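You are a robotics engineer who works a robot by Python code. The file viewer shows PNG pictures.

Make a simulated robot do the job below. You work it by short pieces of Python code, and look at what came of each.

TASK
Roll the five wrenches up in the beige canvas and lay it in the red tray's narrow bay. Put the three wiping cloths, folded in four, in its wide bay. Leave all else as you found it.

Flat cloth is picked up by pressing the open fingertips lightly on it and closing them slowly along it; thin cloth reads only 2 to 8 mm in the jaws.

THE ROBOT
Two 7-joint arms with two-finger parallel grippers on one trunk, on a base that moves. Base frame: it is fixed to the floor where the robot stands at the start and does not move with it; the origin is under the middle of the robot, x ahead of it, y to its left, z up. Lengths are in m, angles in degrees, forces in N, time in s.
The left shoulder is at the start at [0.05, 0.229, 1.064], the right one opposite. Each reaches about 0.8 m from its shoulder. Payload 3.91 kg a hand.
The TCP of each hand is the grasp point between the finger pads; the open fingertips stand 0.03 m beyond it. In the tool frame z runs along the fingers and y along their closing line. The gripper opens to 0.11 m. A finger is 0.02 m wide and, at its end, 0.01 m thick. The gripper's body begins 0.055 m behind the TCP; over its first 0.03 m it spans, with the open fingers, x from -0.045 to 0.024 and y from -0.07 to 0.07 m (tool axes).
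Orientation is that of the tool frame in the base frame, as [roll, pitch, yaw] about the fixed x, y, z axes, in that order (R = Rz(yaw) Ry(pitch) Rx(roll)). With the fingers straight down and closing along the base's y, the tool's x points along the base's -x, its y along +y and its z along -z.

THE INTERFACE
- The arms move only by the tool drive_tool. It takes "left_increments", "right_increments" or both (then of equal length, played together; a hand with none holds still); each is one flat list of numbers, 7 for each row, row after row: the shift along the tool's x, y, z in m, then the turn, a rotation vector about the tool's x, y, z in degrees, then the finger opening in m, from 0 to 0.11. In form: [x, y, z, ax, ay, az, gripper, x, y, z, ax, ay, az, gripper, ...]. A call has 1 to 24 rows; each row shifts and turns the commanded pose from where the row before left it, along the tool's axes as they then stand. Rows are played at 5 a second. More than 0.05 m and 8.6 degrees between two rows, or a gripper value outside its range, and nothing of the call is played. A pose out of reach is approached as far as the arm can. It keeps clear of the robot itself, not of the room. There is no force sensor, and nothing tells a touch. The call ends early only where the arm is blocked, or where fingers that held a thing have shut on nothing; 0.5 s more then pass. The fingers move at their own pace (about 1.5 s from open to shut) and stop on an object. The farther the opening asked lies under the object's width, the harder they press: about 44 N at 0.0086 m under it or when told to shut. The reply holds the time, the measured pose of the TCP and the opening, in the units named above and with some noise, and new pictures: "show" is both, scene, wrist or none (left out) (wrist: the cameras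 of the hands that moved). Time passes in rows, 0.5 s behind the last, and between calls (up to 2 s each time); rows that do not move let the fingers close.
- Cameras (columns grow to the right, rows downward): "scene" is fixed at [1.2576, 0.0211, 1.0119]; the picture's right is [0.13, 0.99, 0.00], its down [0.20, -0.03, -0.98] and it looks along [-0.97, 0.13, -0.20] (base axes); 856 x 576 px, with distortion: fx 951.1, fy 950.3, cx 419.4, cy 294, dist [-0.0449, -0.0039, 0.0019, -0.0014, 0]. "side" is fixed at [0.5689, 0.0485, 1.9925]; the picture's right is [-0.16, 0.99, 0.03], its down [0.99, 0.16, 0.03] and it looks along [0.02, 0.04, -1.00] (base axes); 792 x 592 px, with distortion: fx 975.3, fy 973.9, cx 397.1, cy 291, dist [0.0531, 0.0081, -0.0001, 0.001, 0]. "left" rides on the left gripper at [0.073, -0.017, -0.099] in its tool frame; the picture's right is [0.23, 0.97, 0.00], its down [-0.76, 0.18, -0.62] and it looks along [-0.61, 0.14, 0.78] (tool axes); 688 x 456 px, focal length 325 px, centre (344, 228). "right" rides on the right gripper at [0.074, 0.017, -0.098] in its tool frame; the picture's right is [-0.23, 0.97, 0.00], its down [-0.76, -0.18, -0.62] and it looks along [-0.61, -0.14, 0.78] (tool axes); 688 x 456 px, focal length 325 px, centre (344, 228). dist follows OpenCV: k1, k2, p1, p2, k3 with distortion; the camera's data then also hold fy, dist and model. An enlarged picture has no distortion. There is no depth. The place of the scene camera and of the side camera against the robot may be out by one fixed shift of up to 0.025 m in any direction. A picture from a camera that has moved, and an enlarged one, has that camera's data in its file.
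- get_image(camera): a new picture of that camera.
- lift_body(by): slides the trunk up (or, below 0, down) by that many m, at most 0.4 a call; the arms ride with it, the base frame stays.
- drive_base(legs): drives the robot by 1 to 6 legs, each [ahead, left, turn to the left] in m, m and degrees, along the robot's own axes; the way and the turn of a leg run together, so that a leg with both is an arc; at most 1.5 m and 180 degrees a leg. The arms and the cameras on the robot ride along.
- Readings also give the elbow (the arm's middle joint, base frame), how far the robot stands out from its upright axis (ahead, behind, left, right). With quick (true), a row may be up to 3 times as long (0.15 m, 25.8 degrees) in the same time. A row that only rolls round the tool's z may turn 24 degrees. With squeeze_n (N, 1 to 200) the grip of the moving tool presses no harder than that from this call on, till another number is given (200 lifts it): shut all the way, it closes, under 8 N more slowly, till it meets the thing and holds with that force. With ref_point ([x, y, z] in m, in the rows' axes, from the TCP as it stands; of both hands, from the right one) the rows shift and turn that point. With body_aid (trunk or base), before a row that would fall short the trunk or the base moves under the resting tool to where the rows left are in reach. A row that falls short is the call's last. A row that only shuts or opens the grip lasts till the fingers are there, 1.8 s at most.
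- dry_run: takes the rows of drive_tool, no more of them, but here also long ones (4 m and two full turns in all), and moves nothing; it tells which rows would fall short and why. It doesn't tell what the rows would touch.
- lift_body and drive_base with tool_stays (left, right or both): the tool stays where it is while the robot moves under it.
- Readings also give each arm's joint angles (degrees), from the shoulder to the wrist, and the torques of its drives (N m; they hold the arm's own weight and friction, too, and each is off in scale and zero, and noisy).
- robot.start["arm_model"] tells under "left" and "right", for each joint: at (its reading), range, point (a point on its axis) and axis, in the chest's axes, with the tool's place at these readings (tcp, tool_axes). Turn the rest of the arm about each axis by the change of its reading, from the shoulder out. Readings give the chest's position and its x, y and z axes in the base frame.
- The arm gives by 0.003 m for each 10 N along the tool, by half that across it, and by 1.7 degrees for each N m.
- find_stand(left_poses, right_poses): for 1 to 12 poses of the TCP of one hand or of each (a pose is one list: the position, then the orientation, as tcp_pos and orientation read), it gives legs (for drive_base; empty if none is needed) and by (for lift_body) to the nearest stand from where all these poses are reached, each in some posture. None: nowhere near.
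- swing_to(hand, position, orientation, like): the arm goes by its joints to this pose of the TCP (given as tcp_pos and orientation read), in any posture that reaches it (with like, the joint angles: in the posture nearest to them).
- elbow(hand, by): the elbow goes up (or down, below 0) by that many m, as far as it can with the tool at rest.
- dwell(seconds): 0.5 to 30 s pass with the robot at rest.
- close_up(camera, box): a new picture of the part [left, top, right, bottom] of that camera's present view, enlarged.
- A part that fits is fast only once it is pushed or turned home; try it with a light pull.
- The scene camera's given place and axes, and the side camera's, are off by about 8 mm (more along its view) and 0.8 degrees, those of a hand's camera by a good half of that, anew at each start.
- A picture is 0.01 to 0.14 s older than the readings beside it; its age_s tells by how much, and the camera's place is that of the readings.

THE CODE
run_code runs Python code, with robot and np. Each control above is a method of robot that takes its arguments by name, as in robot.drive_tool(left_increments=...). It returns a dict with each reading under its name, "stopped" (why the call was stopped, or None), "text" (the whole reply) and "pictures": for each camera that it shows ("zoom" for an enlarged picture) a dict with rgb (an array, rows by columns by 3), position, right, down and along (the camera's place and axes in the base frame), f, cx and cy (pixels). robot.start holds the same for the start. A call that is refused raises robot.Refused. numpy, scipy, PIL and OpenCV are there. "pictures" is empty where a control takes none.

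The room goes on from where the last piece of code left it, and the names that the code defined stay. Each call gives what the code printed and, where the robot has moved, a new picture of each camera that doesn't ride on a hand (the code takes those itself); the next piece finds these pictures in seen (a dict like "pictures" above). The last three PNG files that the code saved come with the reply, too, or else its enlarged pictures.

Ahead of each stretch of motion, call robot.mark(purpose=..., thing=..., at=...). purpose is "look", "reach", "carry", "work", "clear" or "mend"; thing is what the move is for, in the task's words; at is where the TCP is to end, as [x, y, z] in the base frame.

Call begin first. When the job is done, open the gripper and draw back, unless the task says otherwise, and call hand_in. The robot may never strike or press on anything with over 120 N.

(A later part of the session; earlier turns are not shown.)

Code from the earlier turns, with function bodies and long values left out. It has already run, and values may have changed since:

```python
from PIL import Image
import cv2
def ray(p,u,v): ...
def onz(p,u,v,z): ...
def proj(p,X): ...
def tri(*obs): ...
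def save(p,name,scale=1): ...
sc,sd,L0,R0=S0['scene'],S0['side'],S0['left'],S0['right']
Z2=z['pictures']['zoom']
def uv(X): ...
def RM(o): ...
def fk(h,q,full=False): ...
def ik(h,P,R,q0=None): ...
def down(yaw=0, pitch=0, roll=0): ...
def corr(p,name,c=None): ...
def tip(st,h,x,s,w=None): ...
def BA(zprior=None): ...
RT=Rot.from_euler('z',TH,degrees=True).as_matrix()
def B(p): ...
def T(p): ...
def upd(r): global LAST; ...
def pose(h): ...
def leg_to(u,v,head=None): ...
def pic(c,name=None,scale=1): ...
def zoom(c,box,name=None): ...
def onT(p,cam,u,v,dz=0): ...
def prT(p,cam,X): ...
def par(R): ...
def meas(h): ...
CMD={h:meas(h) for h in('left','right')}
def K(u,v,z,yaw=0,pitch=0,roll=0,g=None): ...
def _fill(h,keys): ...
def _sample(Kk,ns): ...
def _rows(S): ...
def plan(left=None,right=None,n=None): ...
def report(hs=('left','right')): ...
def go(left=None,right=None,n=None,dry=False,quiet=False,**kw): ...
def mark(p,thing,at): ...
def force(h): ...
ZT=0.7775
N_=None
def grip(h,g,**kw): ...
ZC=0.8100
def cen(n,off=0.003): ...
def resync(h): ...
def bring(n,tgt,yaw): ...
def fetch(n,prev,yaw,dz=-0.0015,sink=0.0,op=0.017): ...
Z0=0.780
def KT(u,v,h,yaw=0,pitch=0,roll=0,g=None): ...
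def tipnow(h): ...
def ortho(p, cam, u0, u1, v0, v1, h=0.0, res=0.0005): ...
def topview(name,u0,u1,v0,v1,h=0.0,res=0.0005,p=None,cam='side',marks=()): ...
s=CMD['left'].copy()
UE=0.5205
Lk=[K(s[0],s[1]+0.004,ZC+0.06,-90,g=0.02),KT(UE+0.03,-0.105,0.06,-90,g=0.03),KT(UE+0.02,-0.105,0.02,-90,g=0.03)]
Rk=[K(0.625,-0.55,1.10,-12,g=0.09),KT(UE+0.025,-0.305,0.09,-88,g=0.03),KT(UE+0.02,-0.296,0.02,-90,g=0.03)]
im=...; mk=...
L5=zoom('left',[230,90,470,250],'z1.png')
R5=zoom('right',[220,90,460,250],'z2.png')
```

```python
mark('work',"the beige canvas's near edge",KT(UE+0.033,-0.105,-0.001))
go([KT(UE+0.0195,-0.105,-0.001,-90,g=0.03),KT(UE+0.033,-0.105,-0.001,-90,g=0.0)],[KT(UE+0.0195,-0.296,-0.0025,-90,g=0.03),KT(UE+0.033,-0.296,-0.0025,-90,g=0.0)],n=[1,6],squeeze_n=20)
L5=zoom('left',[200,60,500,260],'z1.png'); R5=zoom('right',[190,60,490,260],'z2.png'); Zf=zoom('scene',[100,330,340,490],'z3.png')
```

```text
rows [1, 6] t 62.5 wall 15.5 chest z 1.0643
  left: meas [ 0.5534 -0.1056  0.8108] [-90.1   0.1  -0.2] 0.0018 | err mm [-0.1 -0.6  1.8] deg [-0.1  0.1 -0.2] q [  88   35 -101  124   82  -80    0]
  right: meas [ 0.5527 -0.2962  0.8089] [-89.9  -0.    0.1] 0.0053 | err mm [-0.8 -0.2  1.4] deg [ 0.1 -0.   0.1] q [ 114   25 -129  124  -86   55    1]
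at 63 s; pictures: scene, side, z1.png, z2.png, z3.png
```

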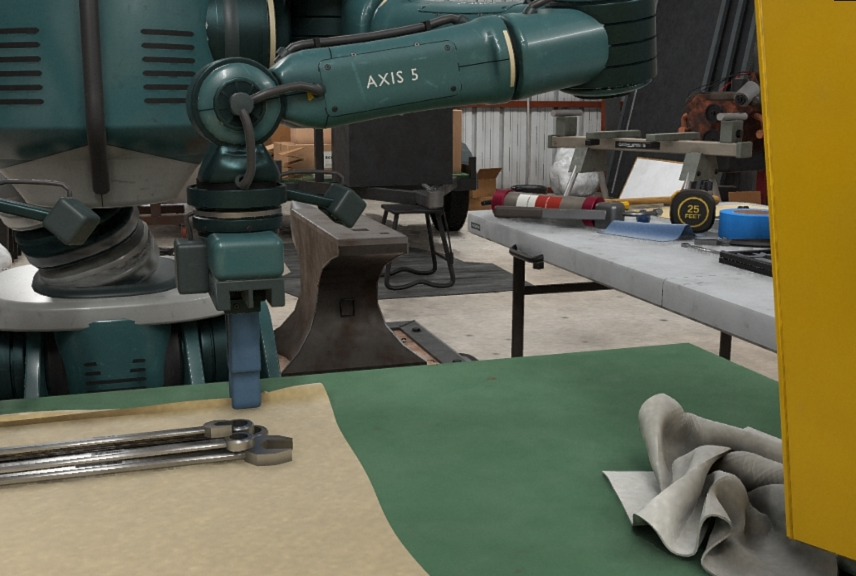

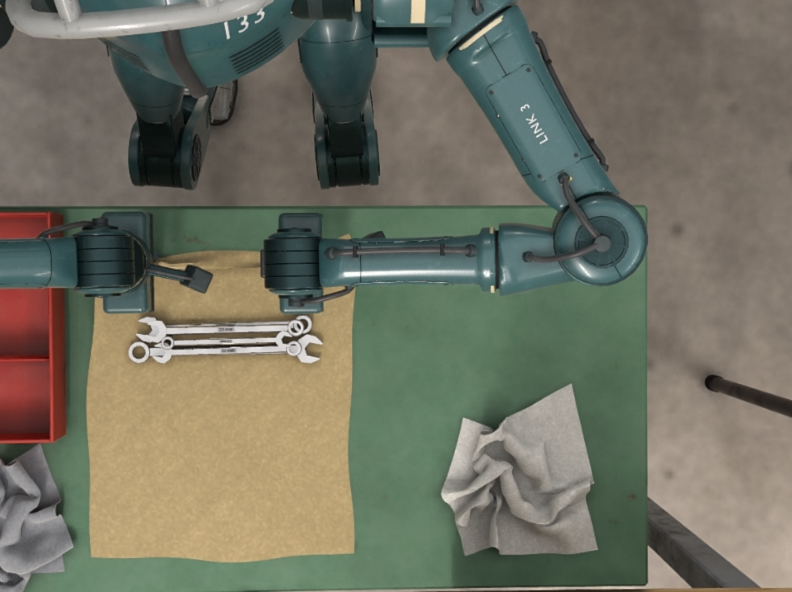

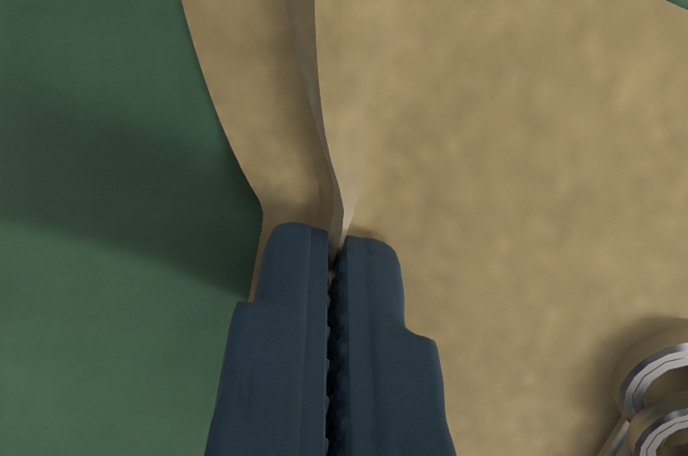

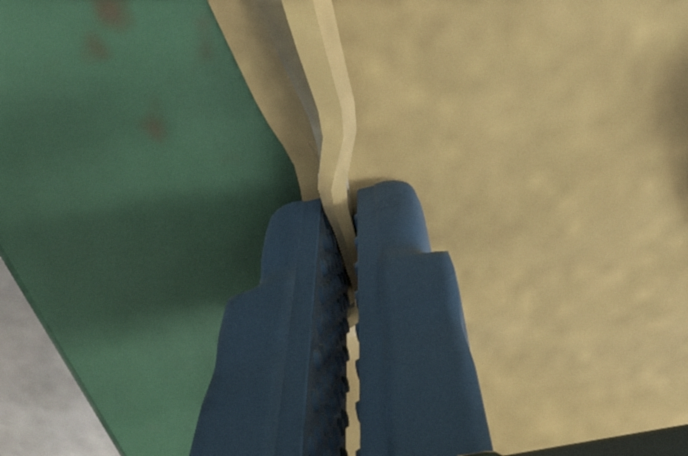

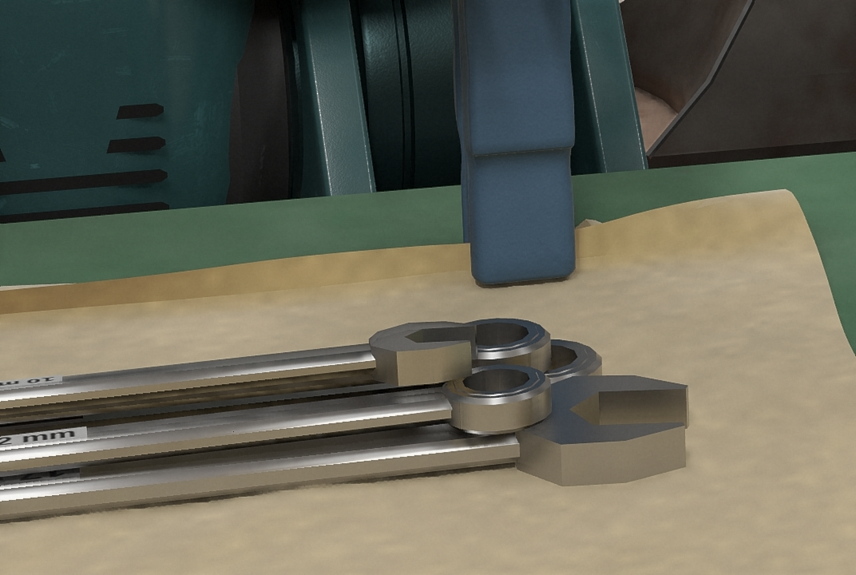

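```python
def both(keys,vl,vr,dr=-0.0015):
    L=[KT(u,vl,h,yw,pt,0,g) for u,h,yw,pt,g in keys]; R=[KT(u,vr,h+dr,yw,pt,0,g) for u,h,yw,pt,g in keys]; return L,R
L,R=both([(0.558,0.018,-90,0,0),(0.582,0.046,-90,-6,0),(0.62,0.057,-90,-18,0),(0.658,0.042,-90,-32,0)],-0.105,-0.296)
go(L,R,n=[2,3,3,3],dry=True)
mark('work',"the beige canvas",L[-1])
go(L,R,n=[2,3,3,3])
L5=pic('left','z1.png'); R5=pic('right','z2.png'); Zf=zoom('scene',[0,280,400,549],'z3.png')
```

```text
[2, 3, 3, 3] every row is in reach
rows [2, 3, 3, 3] t 65.5 wall 26.3 chest z 1.0639
  left: meas [ 0.6742 -0.1054  0.8474] [-89.9 -31.9  -0.2] 0.0018 | err mm [ 0.3 -0.4 -0. ] deg [ 0.1  0.1 -0.2] q [  87   19  -96   68  114 -103  -39]
  right: meas [ 0.6733 -0.2962  0.8451] [-90.  -32.1  -0. ] 0.0021 | err mm [-0.6 -0.2 -0.8] deg [ 0.  -0.1 -0. ] q [ 100   15 -119   69  -48   92  -46]
at 66 s; pictures: scene, side, z1.png, z2.png, z3.png
```

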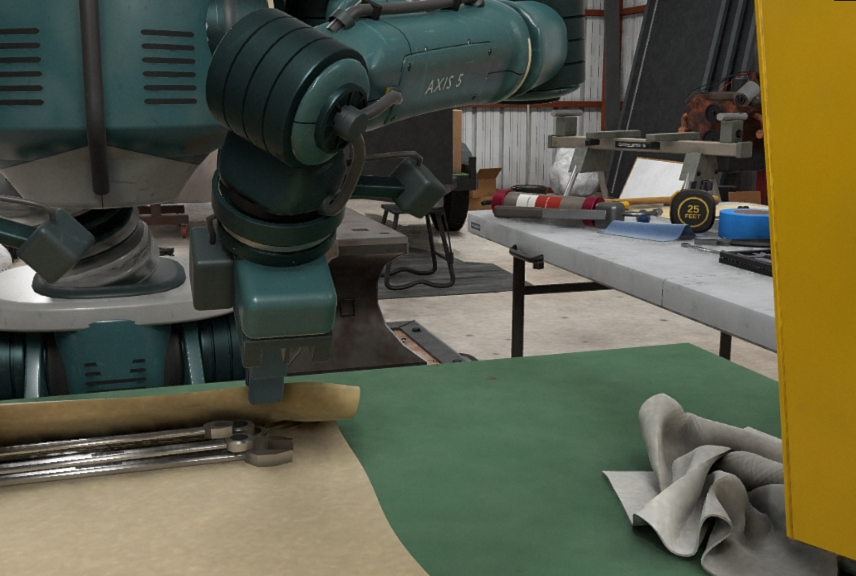

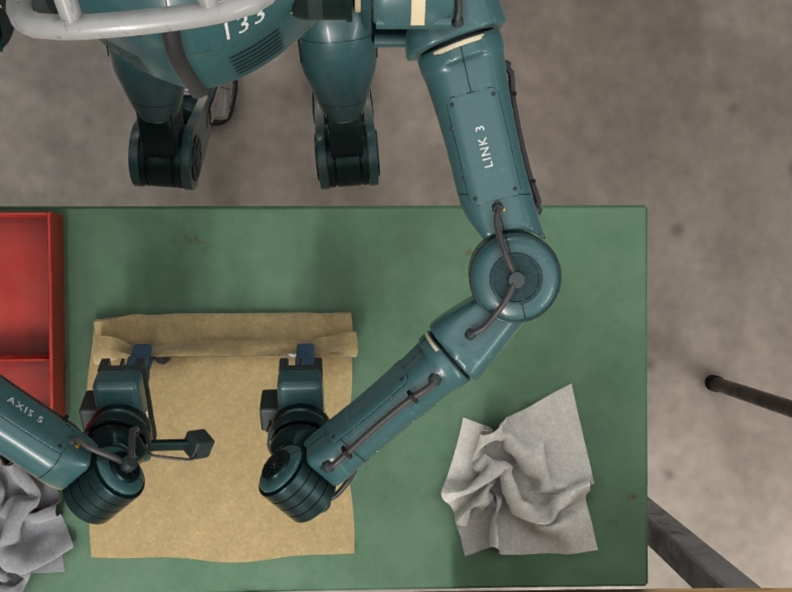

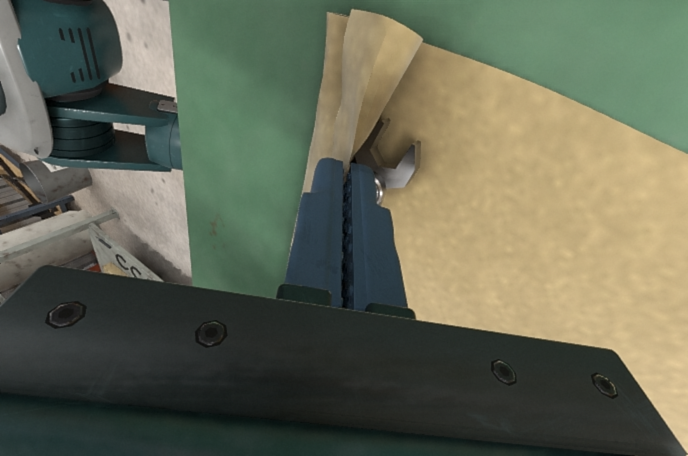

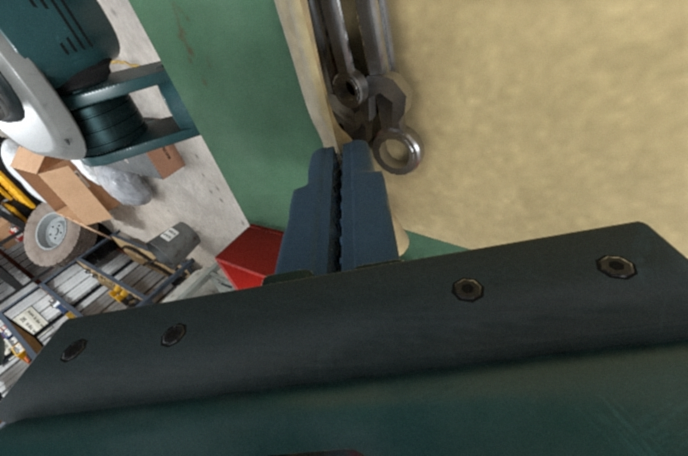

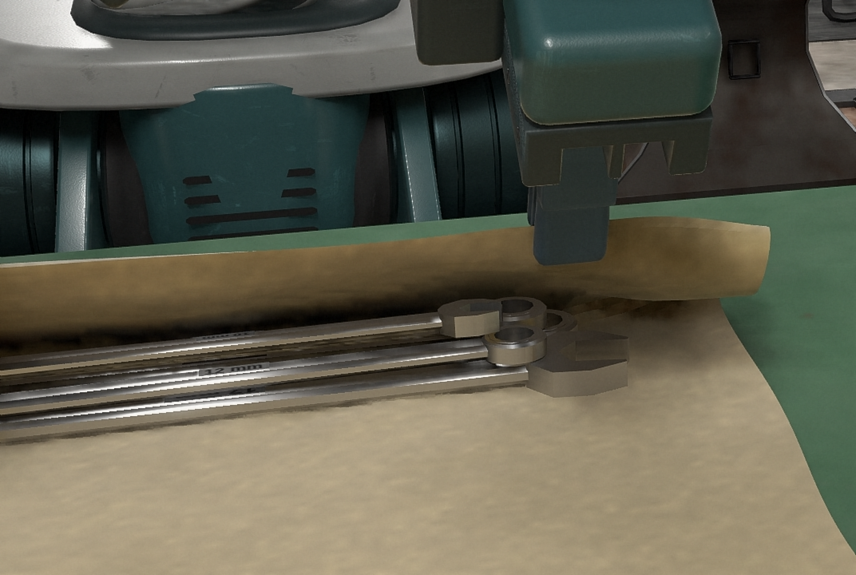

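```python
L,R=both([(0.674,0.032,-90,-45,0)],-0.105,-0.296)
go(L,R,n=[4],dry=True)
mark('work',"the beige canvas",L[-1])
go(L,R,n=[4])
Zf=zoom('scene',[0,280,400,549],'z1.png')
k=KT(0.705,-0.105,0.05,-90,-40,0,0.03)
mark('clear',"the beige canvas",k)
go(left=[KT(0.676,-0.105,0.033,-90,-45,0,0.028),k],n=[3,3])
L5=pic('left','z2.png'); Zf=zoom('scene',[0,280,400,549],'z3.png')
```

```text
[4] every row is in reach
rows [4] t 67.2 wall 15.1 chest z 1.0645
  left: meas [ 0.6953 -0.1048  0.8331] [-90.  -45.1   0. ] 0.0018 | err mm [ 0.1  0.2 -0.1] deg [-0.  -0.1  0. ] q [  84    6 -102   40  122 -115  -53]
  right: meas [ 0.6948 -0.2962  0.8314] [-90.3 -44.9  -0.1] 0.0021 | err mm [-0.5 -0.2 -0.3] deg [-0.3  0.1 -0.1] q [  90    5 -119   41  -43  110  -56]
rows [3, 3] t 69.7 wall 26.9 chest z 1.0645
  left: meas [ 0.7242 -0.1047  0.8537] [-90.  -40.   -0.1] 0.0304 | err mm [-0.1  0.3  0.7] deg [-0.  -0.  -0.1] q [  87    2 -101   32  118 -116  -58]
at 70 s; pictures: scene, side, z1.png, z2.png, z3.png
```

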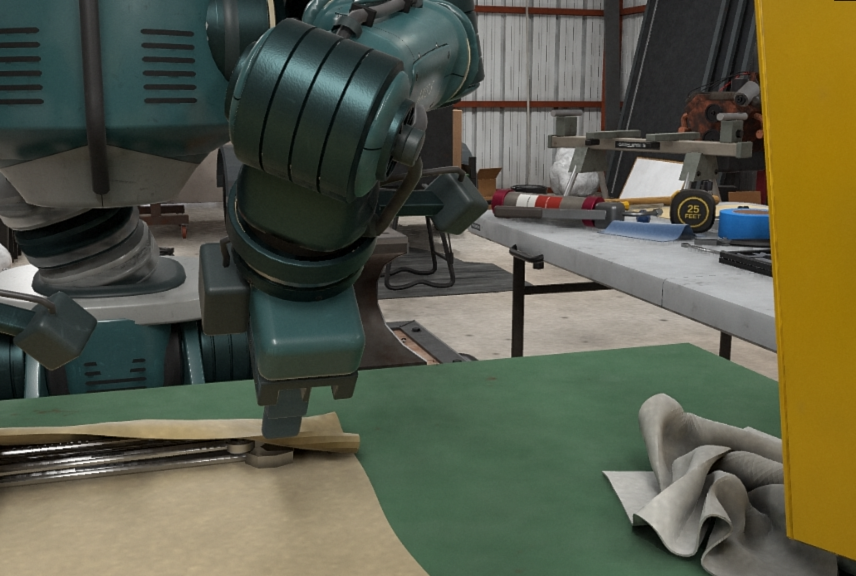

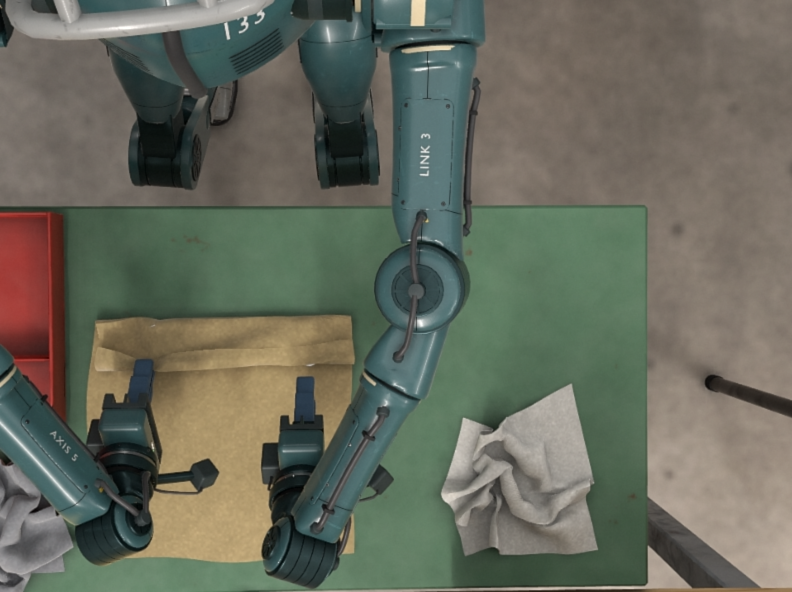

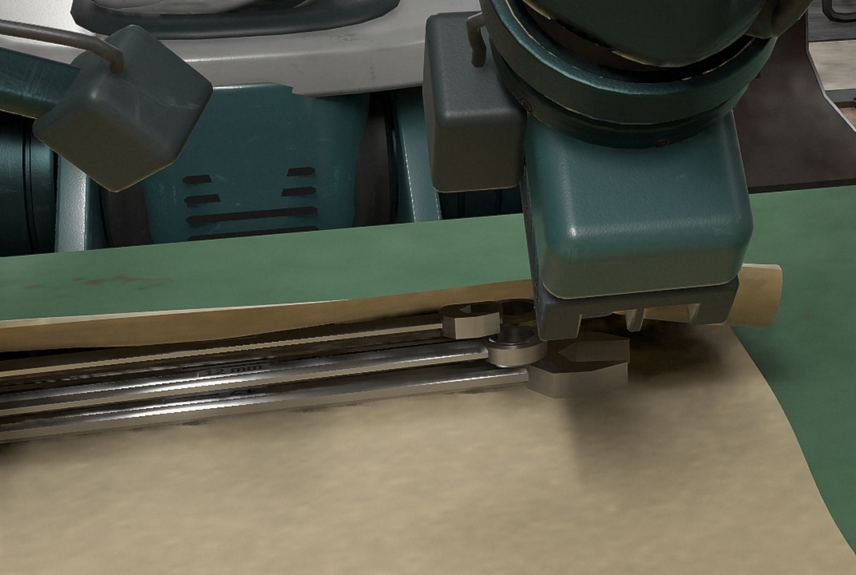

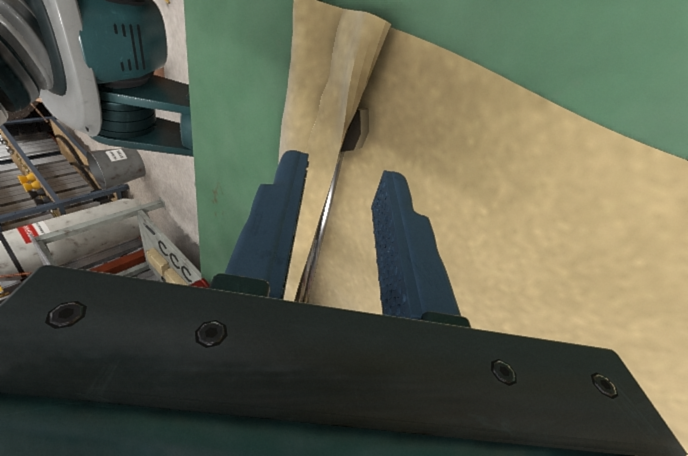

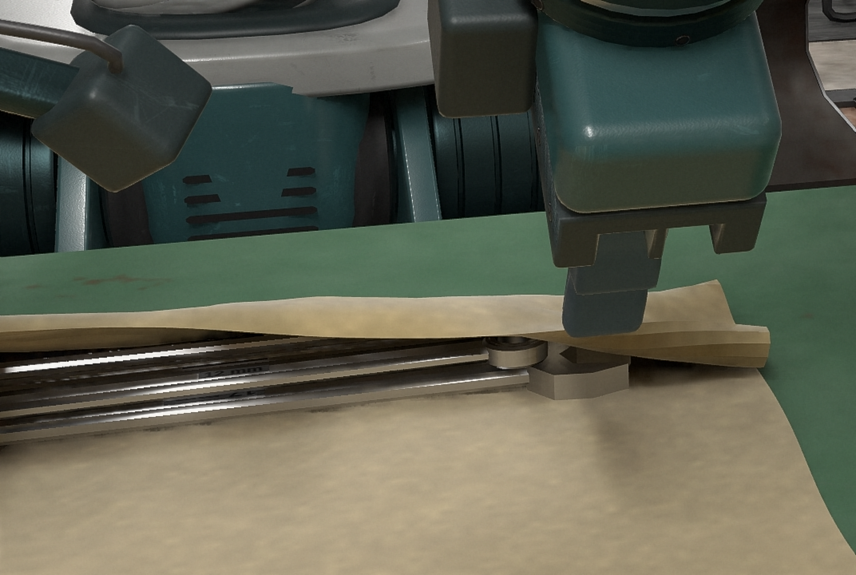

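```python
topview('z1.png',0.58,0.74,-0.40,0.0,h=0.02,res=0.0004)
L5=zoom('left',[250,0,450,133],'z2.png'); R5=pic('right','z3.png')
```

```text
at 70 s; pictures: z1.png, z2.png, z3.png
```

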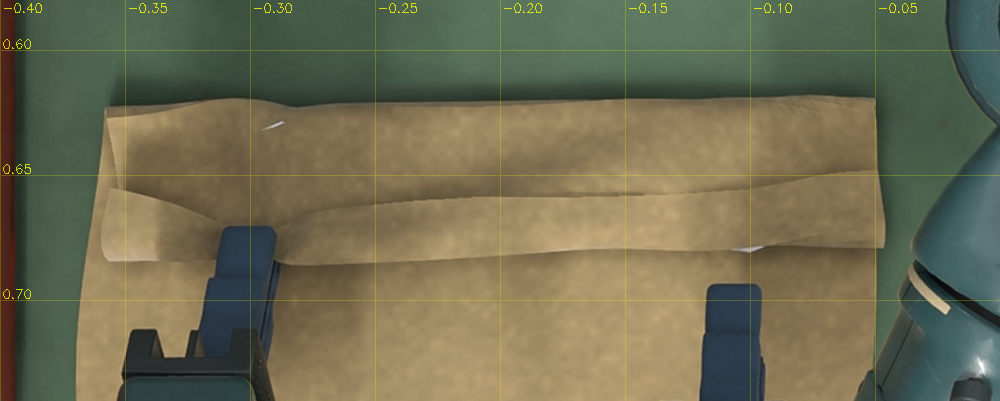

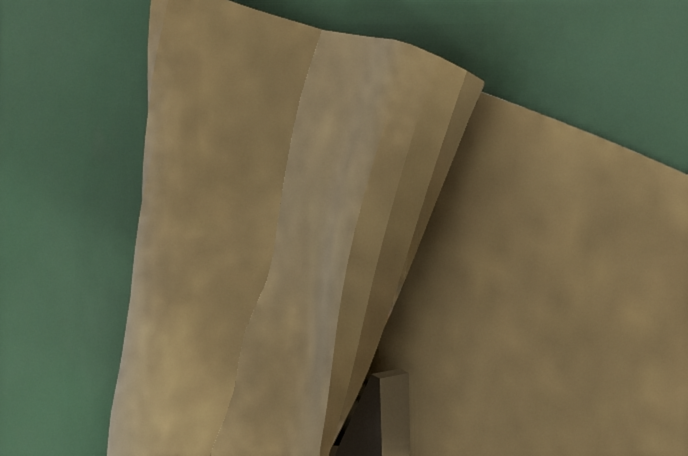

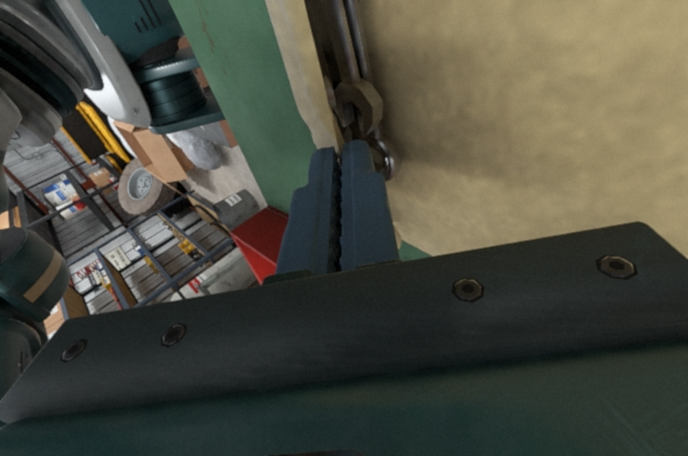

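```python
mark('clear',"the beige canvas",KT(0.70,-0.296,0.05))
go(right=[KT(0.676,-0.296,0.0315,-90,-45,0,0.028)],n=[3],quiet=True)
VL,VR=-0.094,-0.324; PF=15; hp=0.01*np.sin(np.radians(PF))
Lk=[KT(0.725,-0.104,0.062,-80,-30,0,0.036),KT(0.895,VL,0.04,0,PF,0,0.036),KT(0.906,VL,hp-0.001,0,PF,0,0.036)]
Rk=[KT(0.705,-0.298,0.055,-86,-37,0,0.036),KT(0.895,VR,0.04,0,PF,0,0.036),KT(0.905,VR,hp-0.0025,0,PF,0,0.036)]
go(Lk,Rk,n=[2,10,4],dry=True)
```

```text
[2, 15, 4] every row is in reach
at 71 s; pictures: scene, side
```

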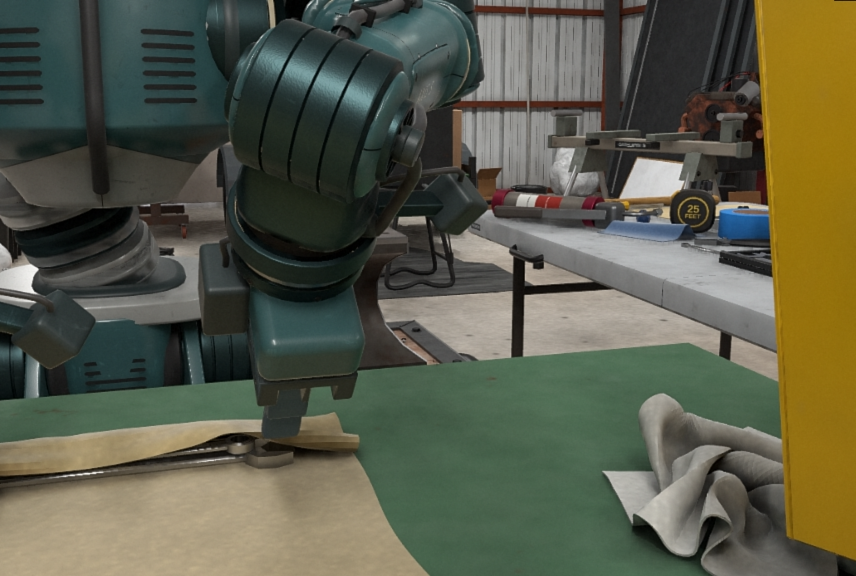

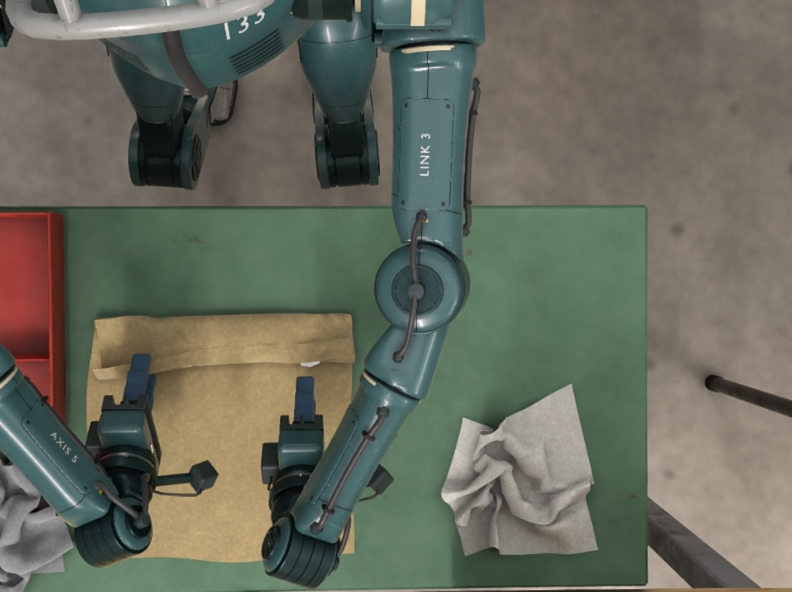

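```python
mark('reach',"the beige canvas's far edge",Lk[-1])
go(Lk,Rk,n=[2,10,4])
L5=pic('left','z1.png'); R5=pic('right','z2.png'); Zf=zoom('scene',[0,340,400,576],'z3.png')
```

```text
rows [2, 15, 4] t 76.0 wall 18.9 chest z 1.0657
  left: meas [ 0.8986 -0.0934  0.8121] [-0.1 15.1 -0. ] 0.0357 | err mm [0.3 0.6 1.5] deg [-0.1  0.1 -0. ] q [  90    2 -115   31  104  -64   29]
  right: meas [ 0.8962 -0.3245  0.8089] [ 0.  15.  -0.4] 0.036 | err mm [-1.  -0.5 -0.2] deg [ 0.   0.  -0.4] q [  90    6 -116   36  -76   63 -150]
at 76 s; pictures: scene, side, z1.png, z2.png, z3.png
```

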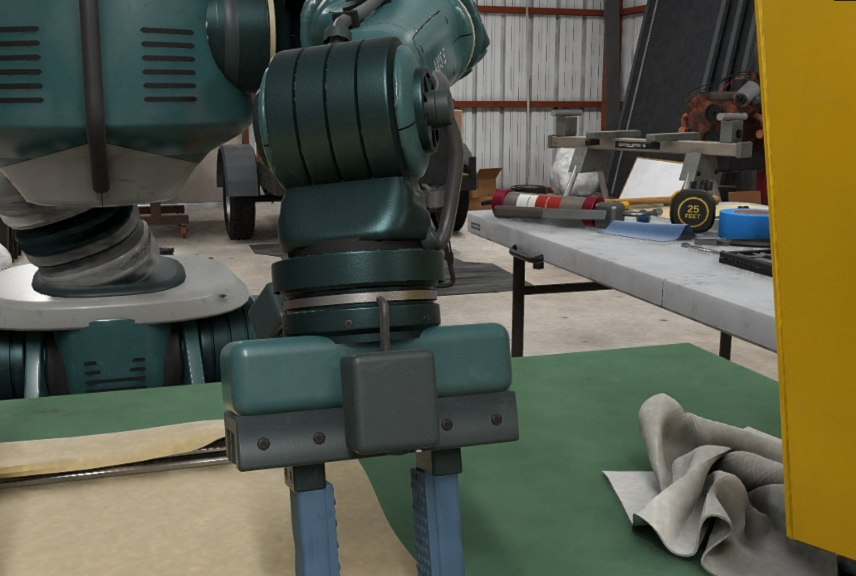

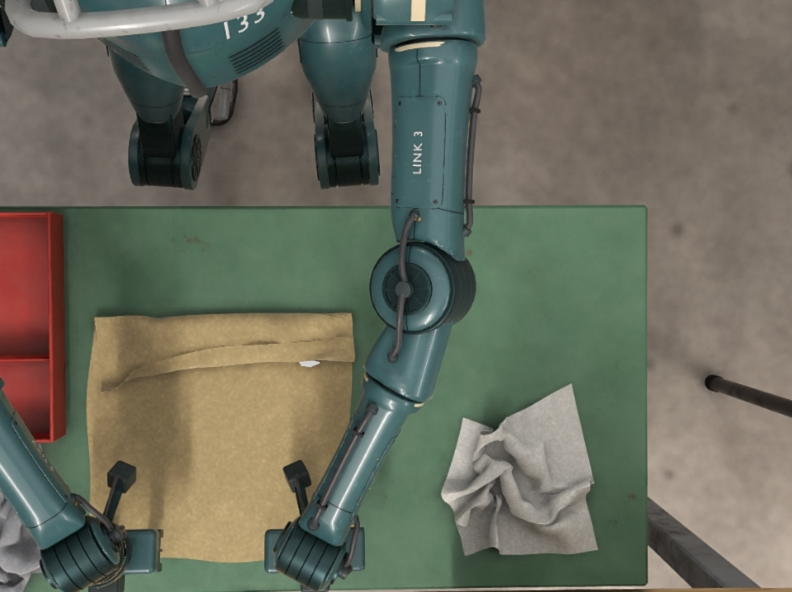

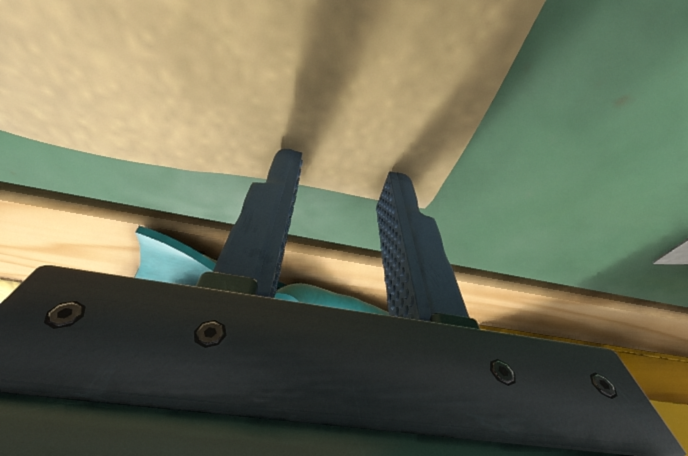

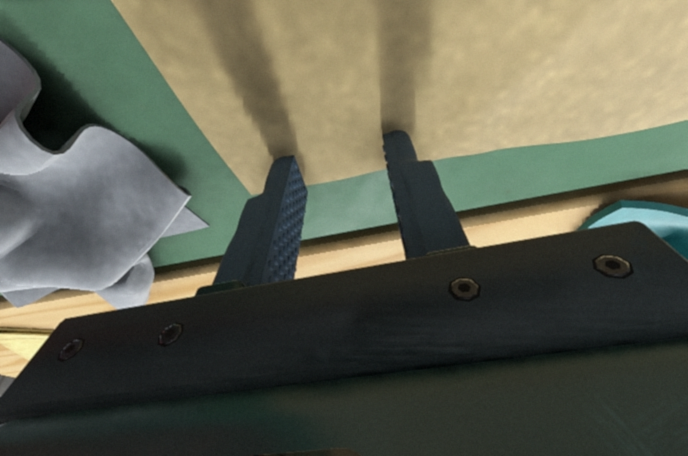

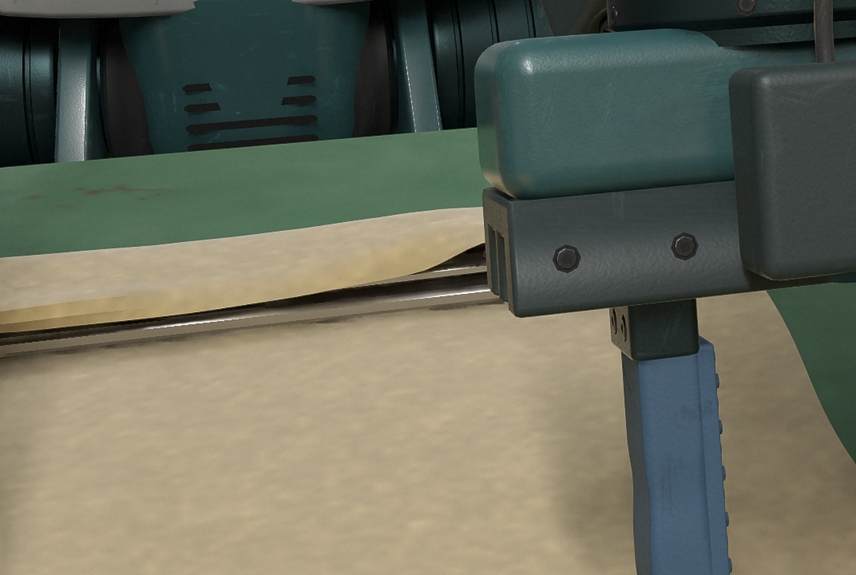

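```python
mark('work',"the beige canvas's far edge",KT(0.906,VL-0.016,hp-0.001,0,PF))
go([KT(0.906,VL,hp-0.001,0,PF,0,0.036),KT(0.906,VL-0.016,hp-0.001,0,PF,0,0.0)],[KT(0.905,VR,hp-0.0042,0,PF,0,0.036),KT(0.905,VR+0.016,hp-0.0042,0,PF,0,0.0)],n=[1,7],squeeze_n=20)
L5=zoom('left',[170,30,520,262],'z1.png'); R5=zoom('right',[170,30,520,262],'z2.png'); L6=pic('left','z3.png')
```

```text
rows [1, 7] t 78.0 wall 20.4 chest z 1.0657
  left: meas [ 0.8982 -0.1101  0.812 ] [-0.1 15.1 -0. ] 0.007 | err mm [-0.1 -0.1  1.4] deg [-0.1  0.1 -0. ] q [  89   -1 -114   27  104  -65   29]
  right: meas [ 0.8967 -0.3084  0.8089] [ 0.1 15.2 -0.3] 0.007 | err mm [-0.6 -0.4  1.5] deg [ 0.1  0.2 -0.3] q [  90    3 -116   33  -76   63 -150]
at 78 s; pictures: scene, side, z1.png, z2.png, z3.png
```

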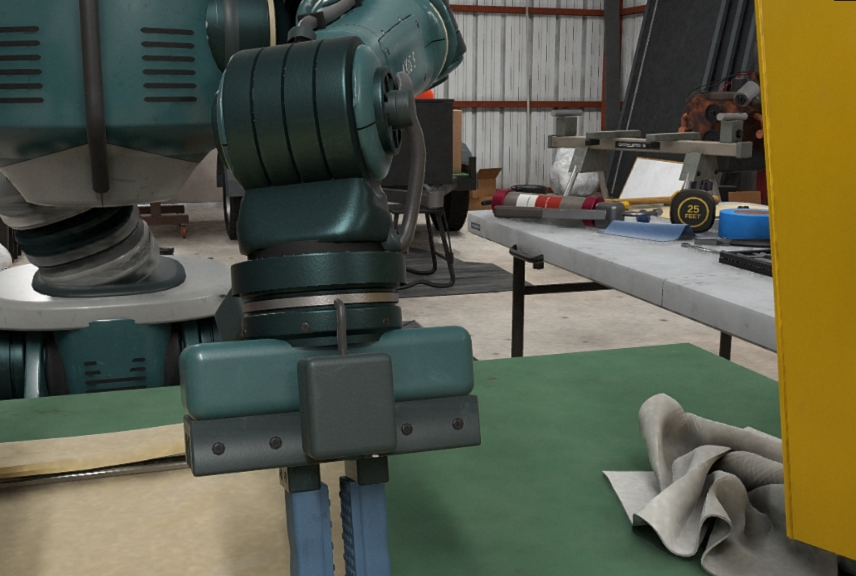

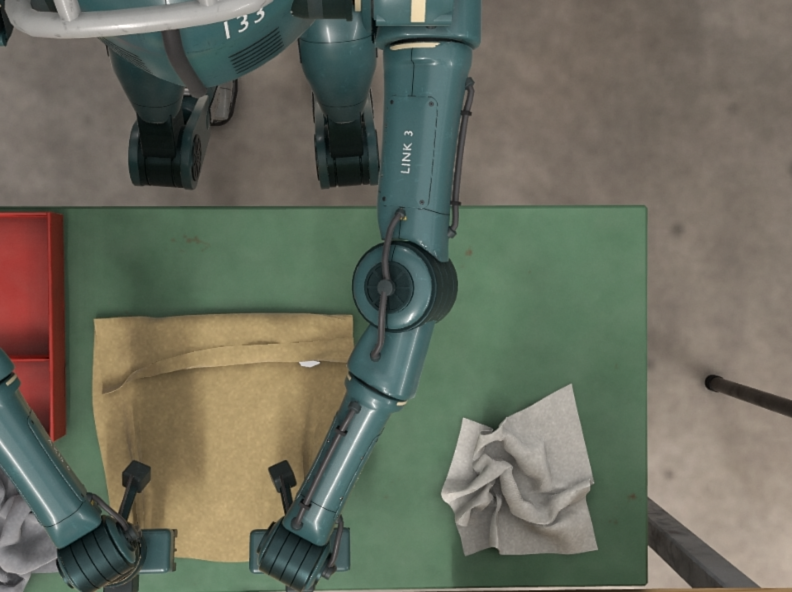

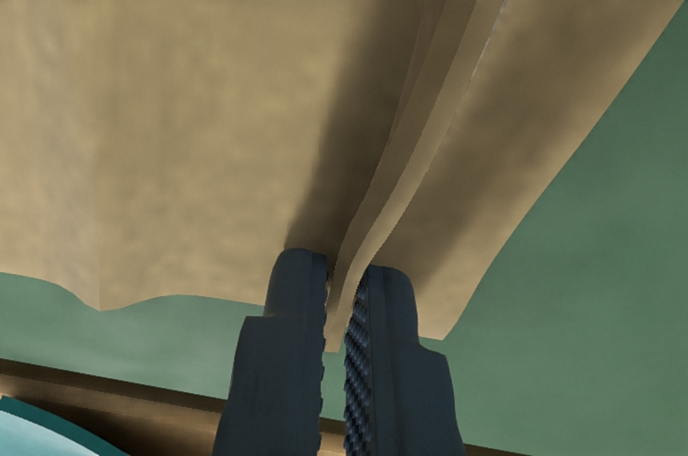

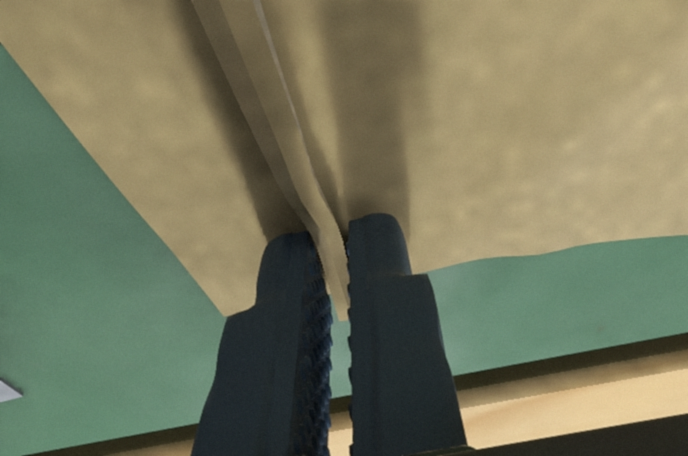

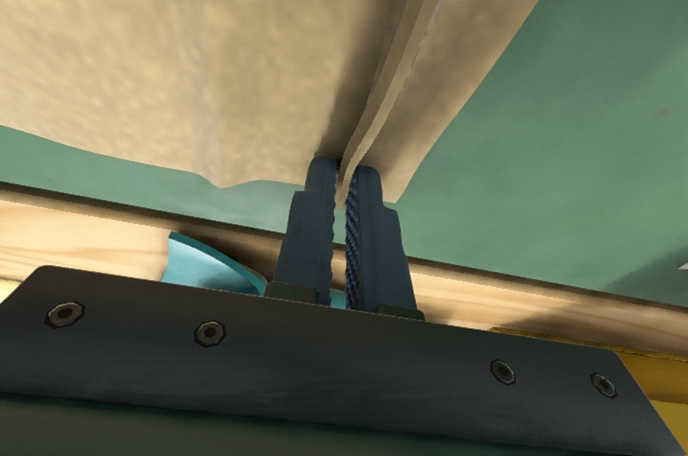

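```python
VL,VR=-0.107,-0.308
L,R=both([(0.897,0.025,0,15,0),(0.82,0.15,0,15,0),(0.69,0.205,0,10,0),(0.56,0.155,0,2,0),(0.505,0.06,0,-5,0)],VL,VR)
go(L,R,n=[2,5,5,5,5],dry=True)
mark('work',"the beige canvas",L[-1])
go(L,R,n=[2,5,5,5,5])
L5=pic('left','z1.png'); R5=pic('right','z2.png'); Zf=zoom('scene',[0,300,420,576],'z3.png')
```

```text
[2, 5, 5, 5, 5] every row is in reach
rows [2, 5, 5, 5, 5] t 82.8 wall 49.4 chest z 1.064
  left: meas [ 0.5073 -0.1069  0.8693] [ 0.  -4.8 -0.1] 0.007 | err mm [-0.4  0.1 -0.6] deg [ 0.   0.2 -0.1] q [ 118   29 -119  131  106  -64   91]
  right: meas [ 0.5067 -0.3081  0.8667] [-0.1 -5.  -0.1] 0.007 | err mm [-0.9 -0.1 -1.7] deg [-0.1 -0.  -0.1] q [ 118   32 -120  132  -75   64  -90]
at 83 s; pictures: scene, side, z1.png, z2.png, z3.png
```

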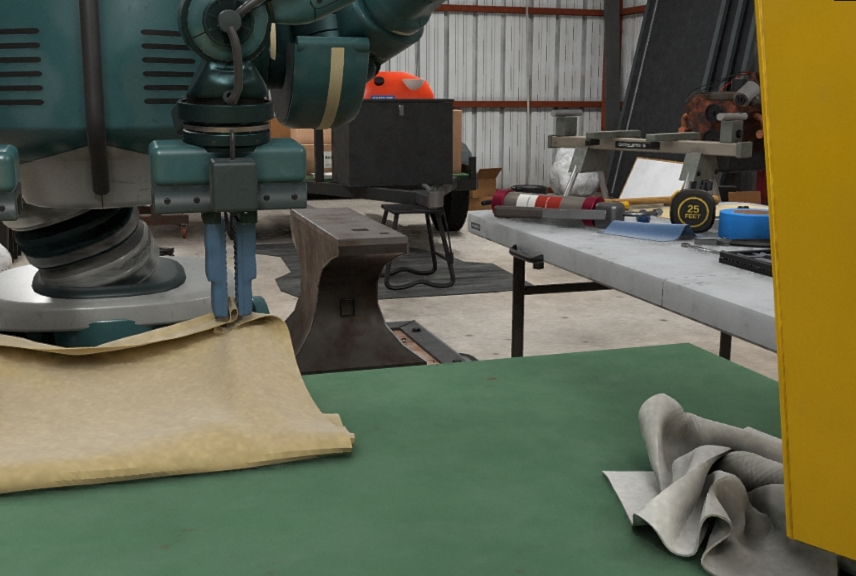

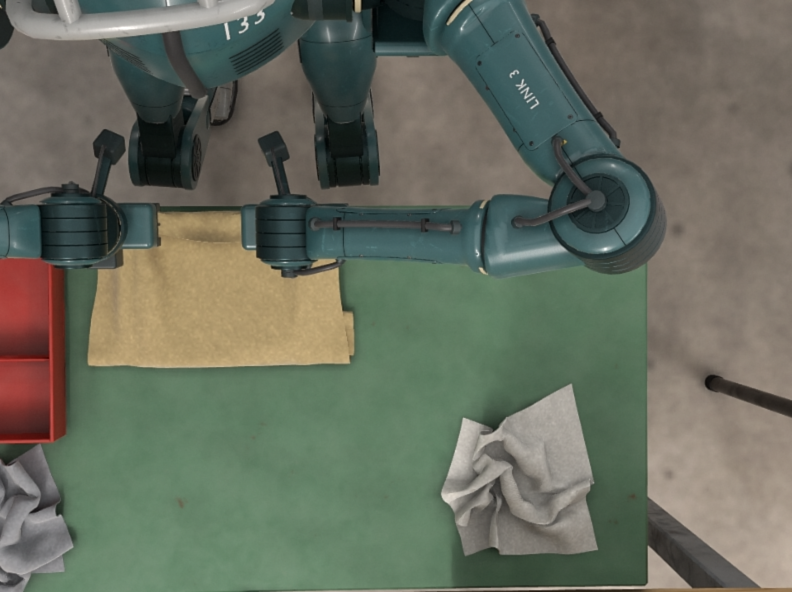

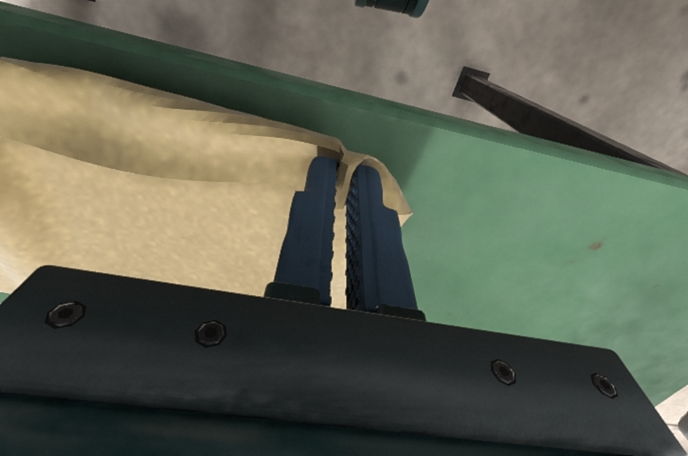

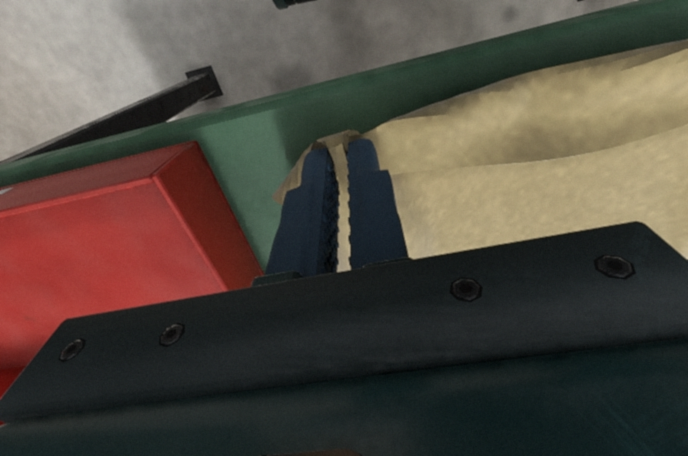

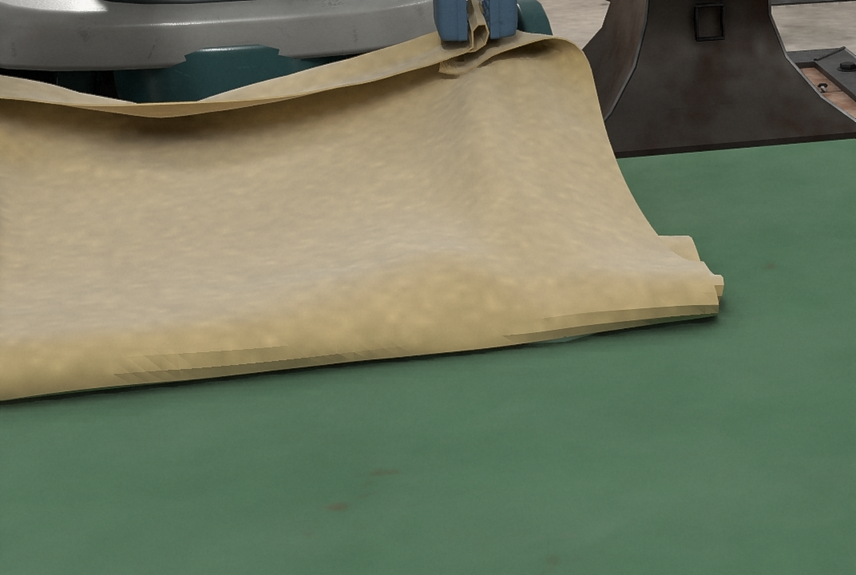

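```python
L,R=both([(0.499,0.014,0,-5,0),(0.499,0.014,0,-5,0.04)],VL,VR)
mark('work',"the beige canvas",L[0])
go(L,R,n=[3,3])
Lk=[KT(0.495,VL,0.045,-3,-4,0,0.05),KT(0.647,-0.117,0.06,-90,0,0,0.088)]
Rk=[KT(0.495,VR,0.045,-3,-4,0,0.05),KT(0.647,-0.293,0.06,-90,0,0,0.088)]
go(Lk,Rk,n=[2,10],dry=True)
mark('reach',"the canvas roll",Lk[-1])
go(Lk,Rk,n=[2,10])
L5=pic('left','z1.png'); R5=pic('right','z2.png'); Zf=zoom('scene',[0,300,420,576],'z3.png')
```

```text
rows [3, 3] t 85.3 wall 22.7 chest z 1.0642
  left: meas [ 0.5022 -0.1067  0.8236] [-0.1 -4.8 -0.1] 0.0403 | err mm [ 0.6  0.3 -0.3] deg [-0.1  0.2 -0.1] q [ 113   26 -124  131   97  -58   95]
  right: meas [ 0.5012 -0.3085  0.821 ] [-0.2 -5.1 -0.2] 0.0403 | err mm [-0.5 -0.5 -1.4] deg [-0.2 -0.1 -0.2] q [ 113   30 -125  132  -84   60  -86]
[2, 13] every row is in reach
rows [2, 13] t 88.8 wall 8.0 chest z 1.065
  left: meas [ 0.6471 -0.1174  0.8697] [-90.   -0.1  -0.1] 0.0878 | err mm [ 0.1 -0.4 -0.3] deg [ 0.  -0.1 -0.1] q [ 108   26 -113  104  103  -72  -18]
  right: meas [ 0.6468 -0.2933  0.869 ] [-89.9  -0.4  -0.4] 0.0882 | err mm [-0.2 -0.3 -1. ] deg [ 0.1 -0.4 -0.4] q [ 119   23 -127  105  -68   62  -22]
at 89 s; pictures: scene, side, z1.png, z2.png, z3.png
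```

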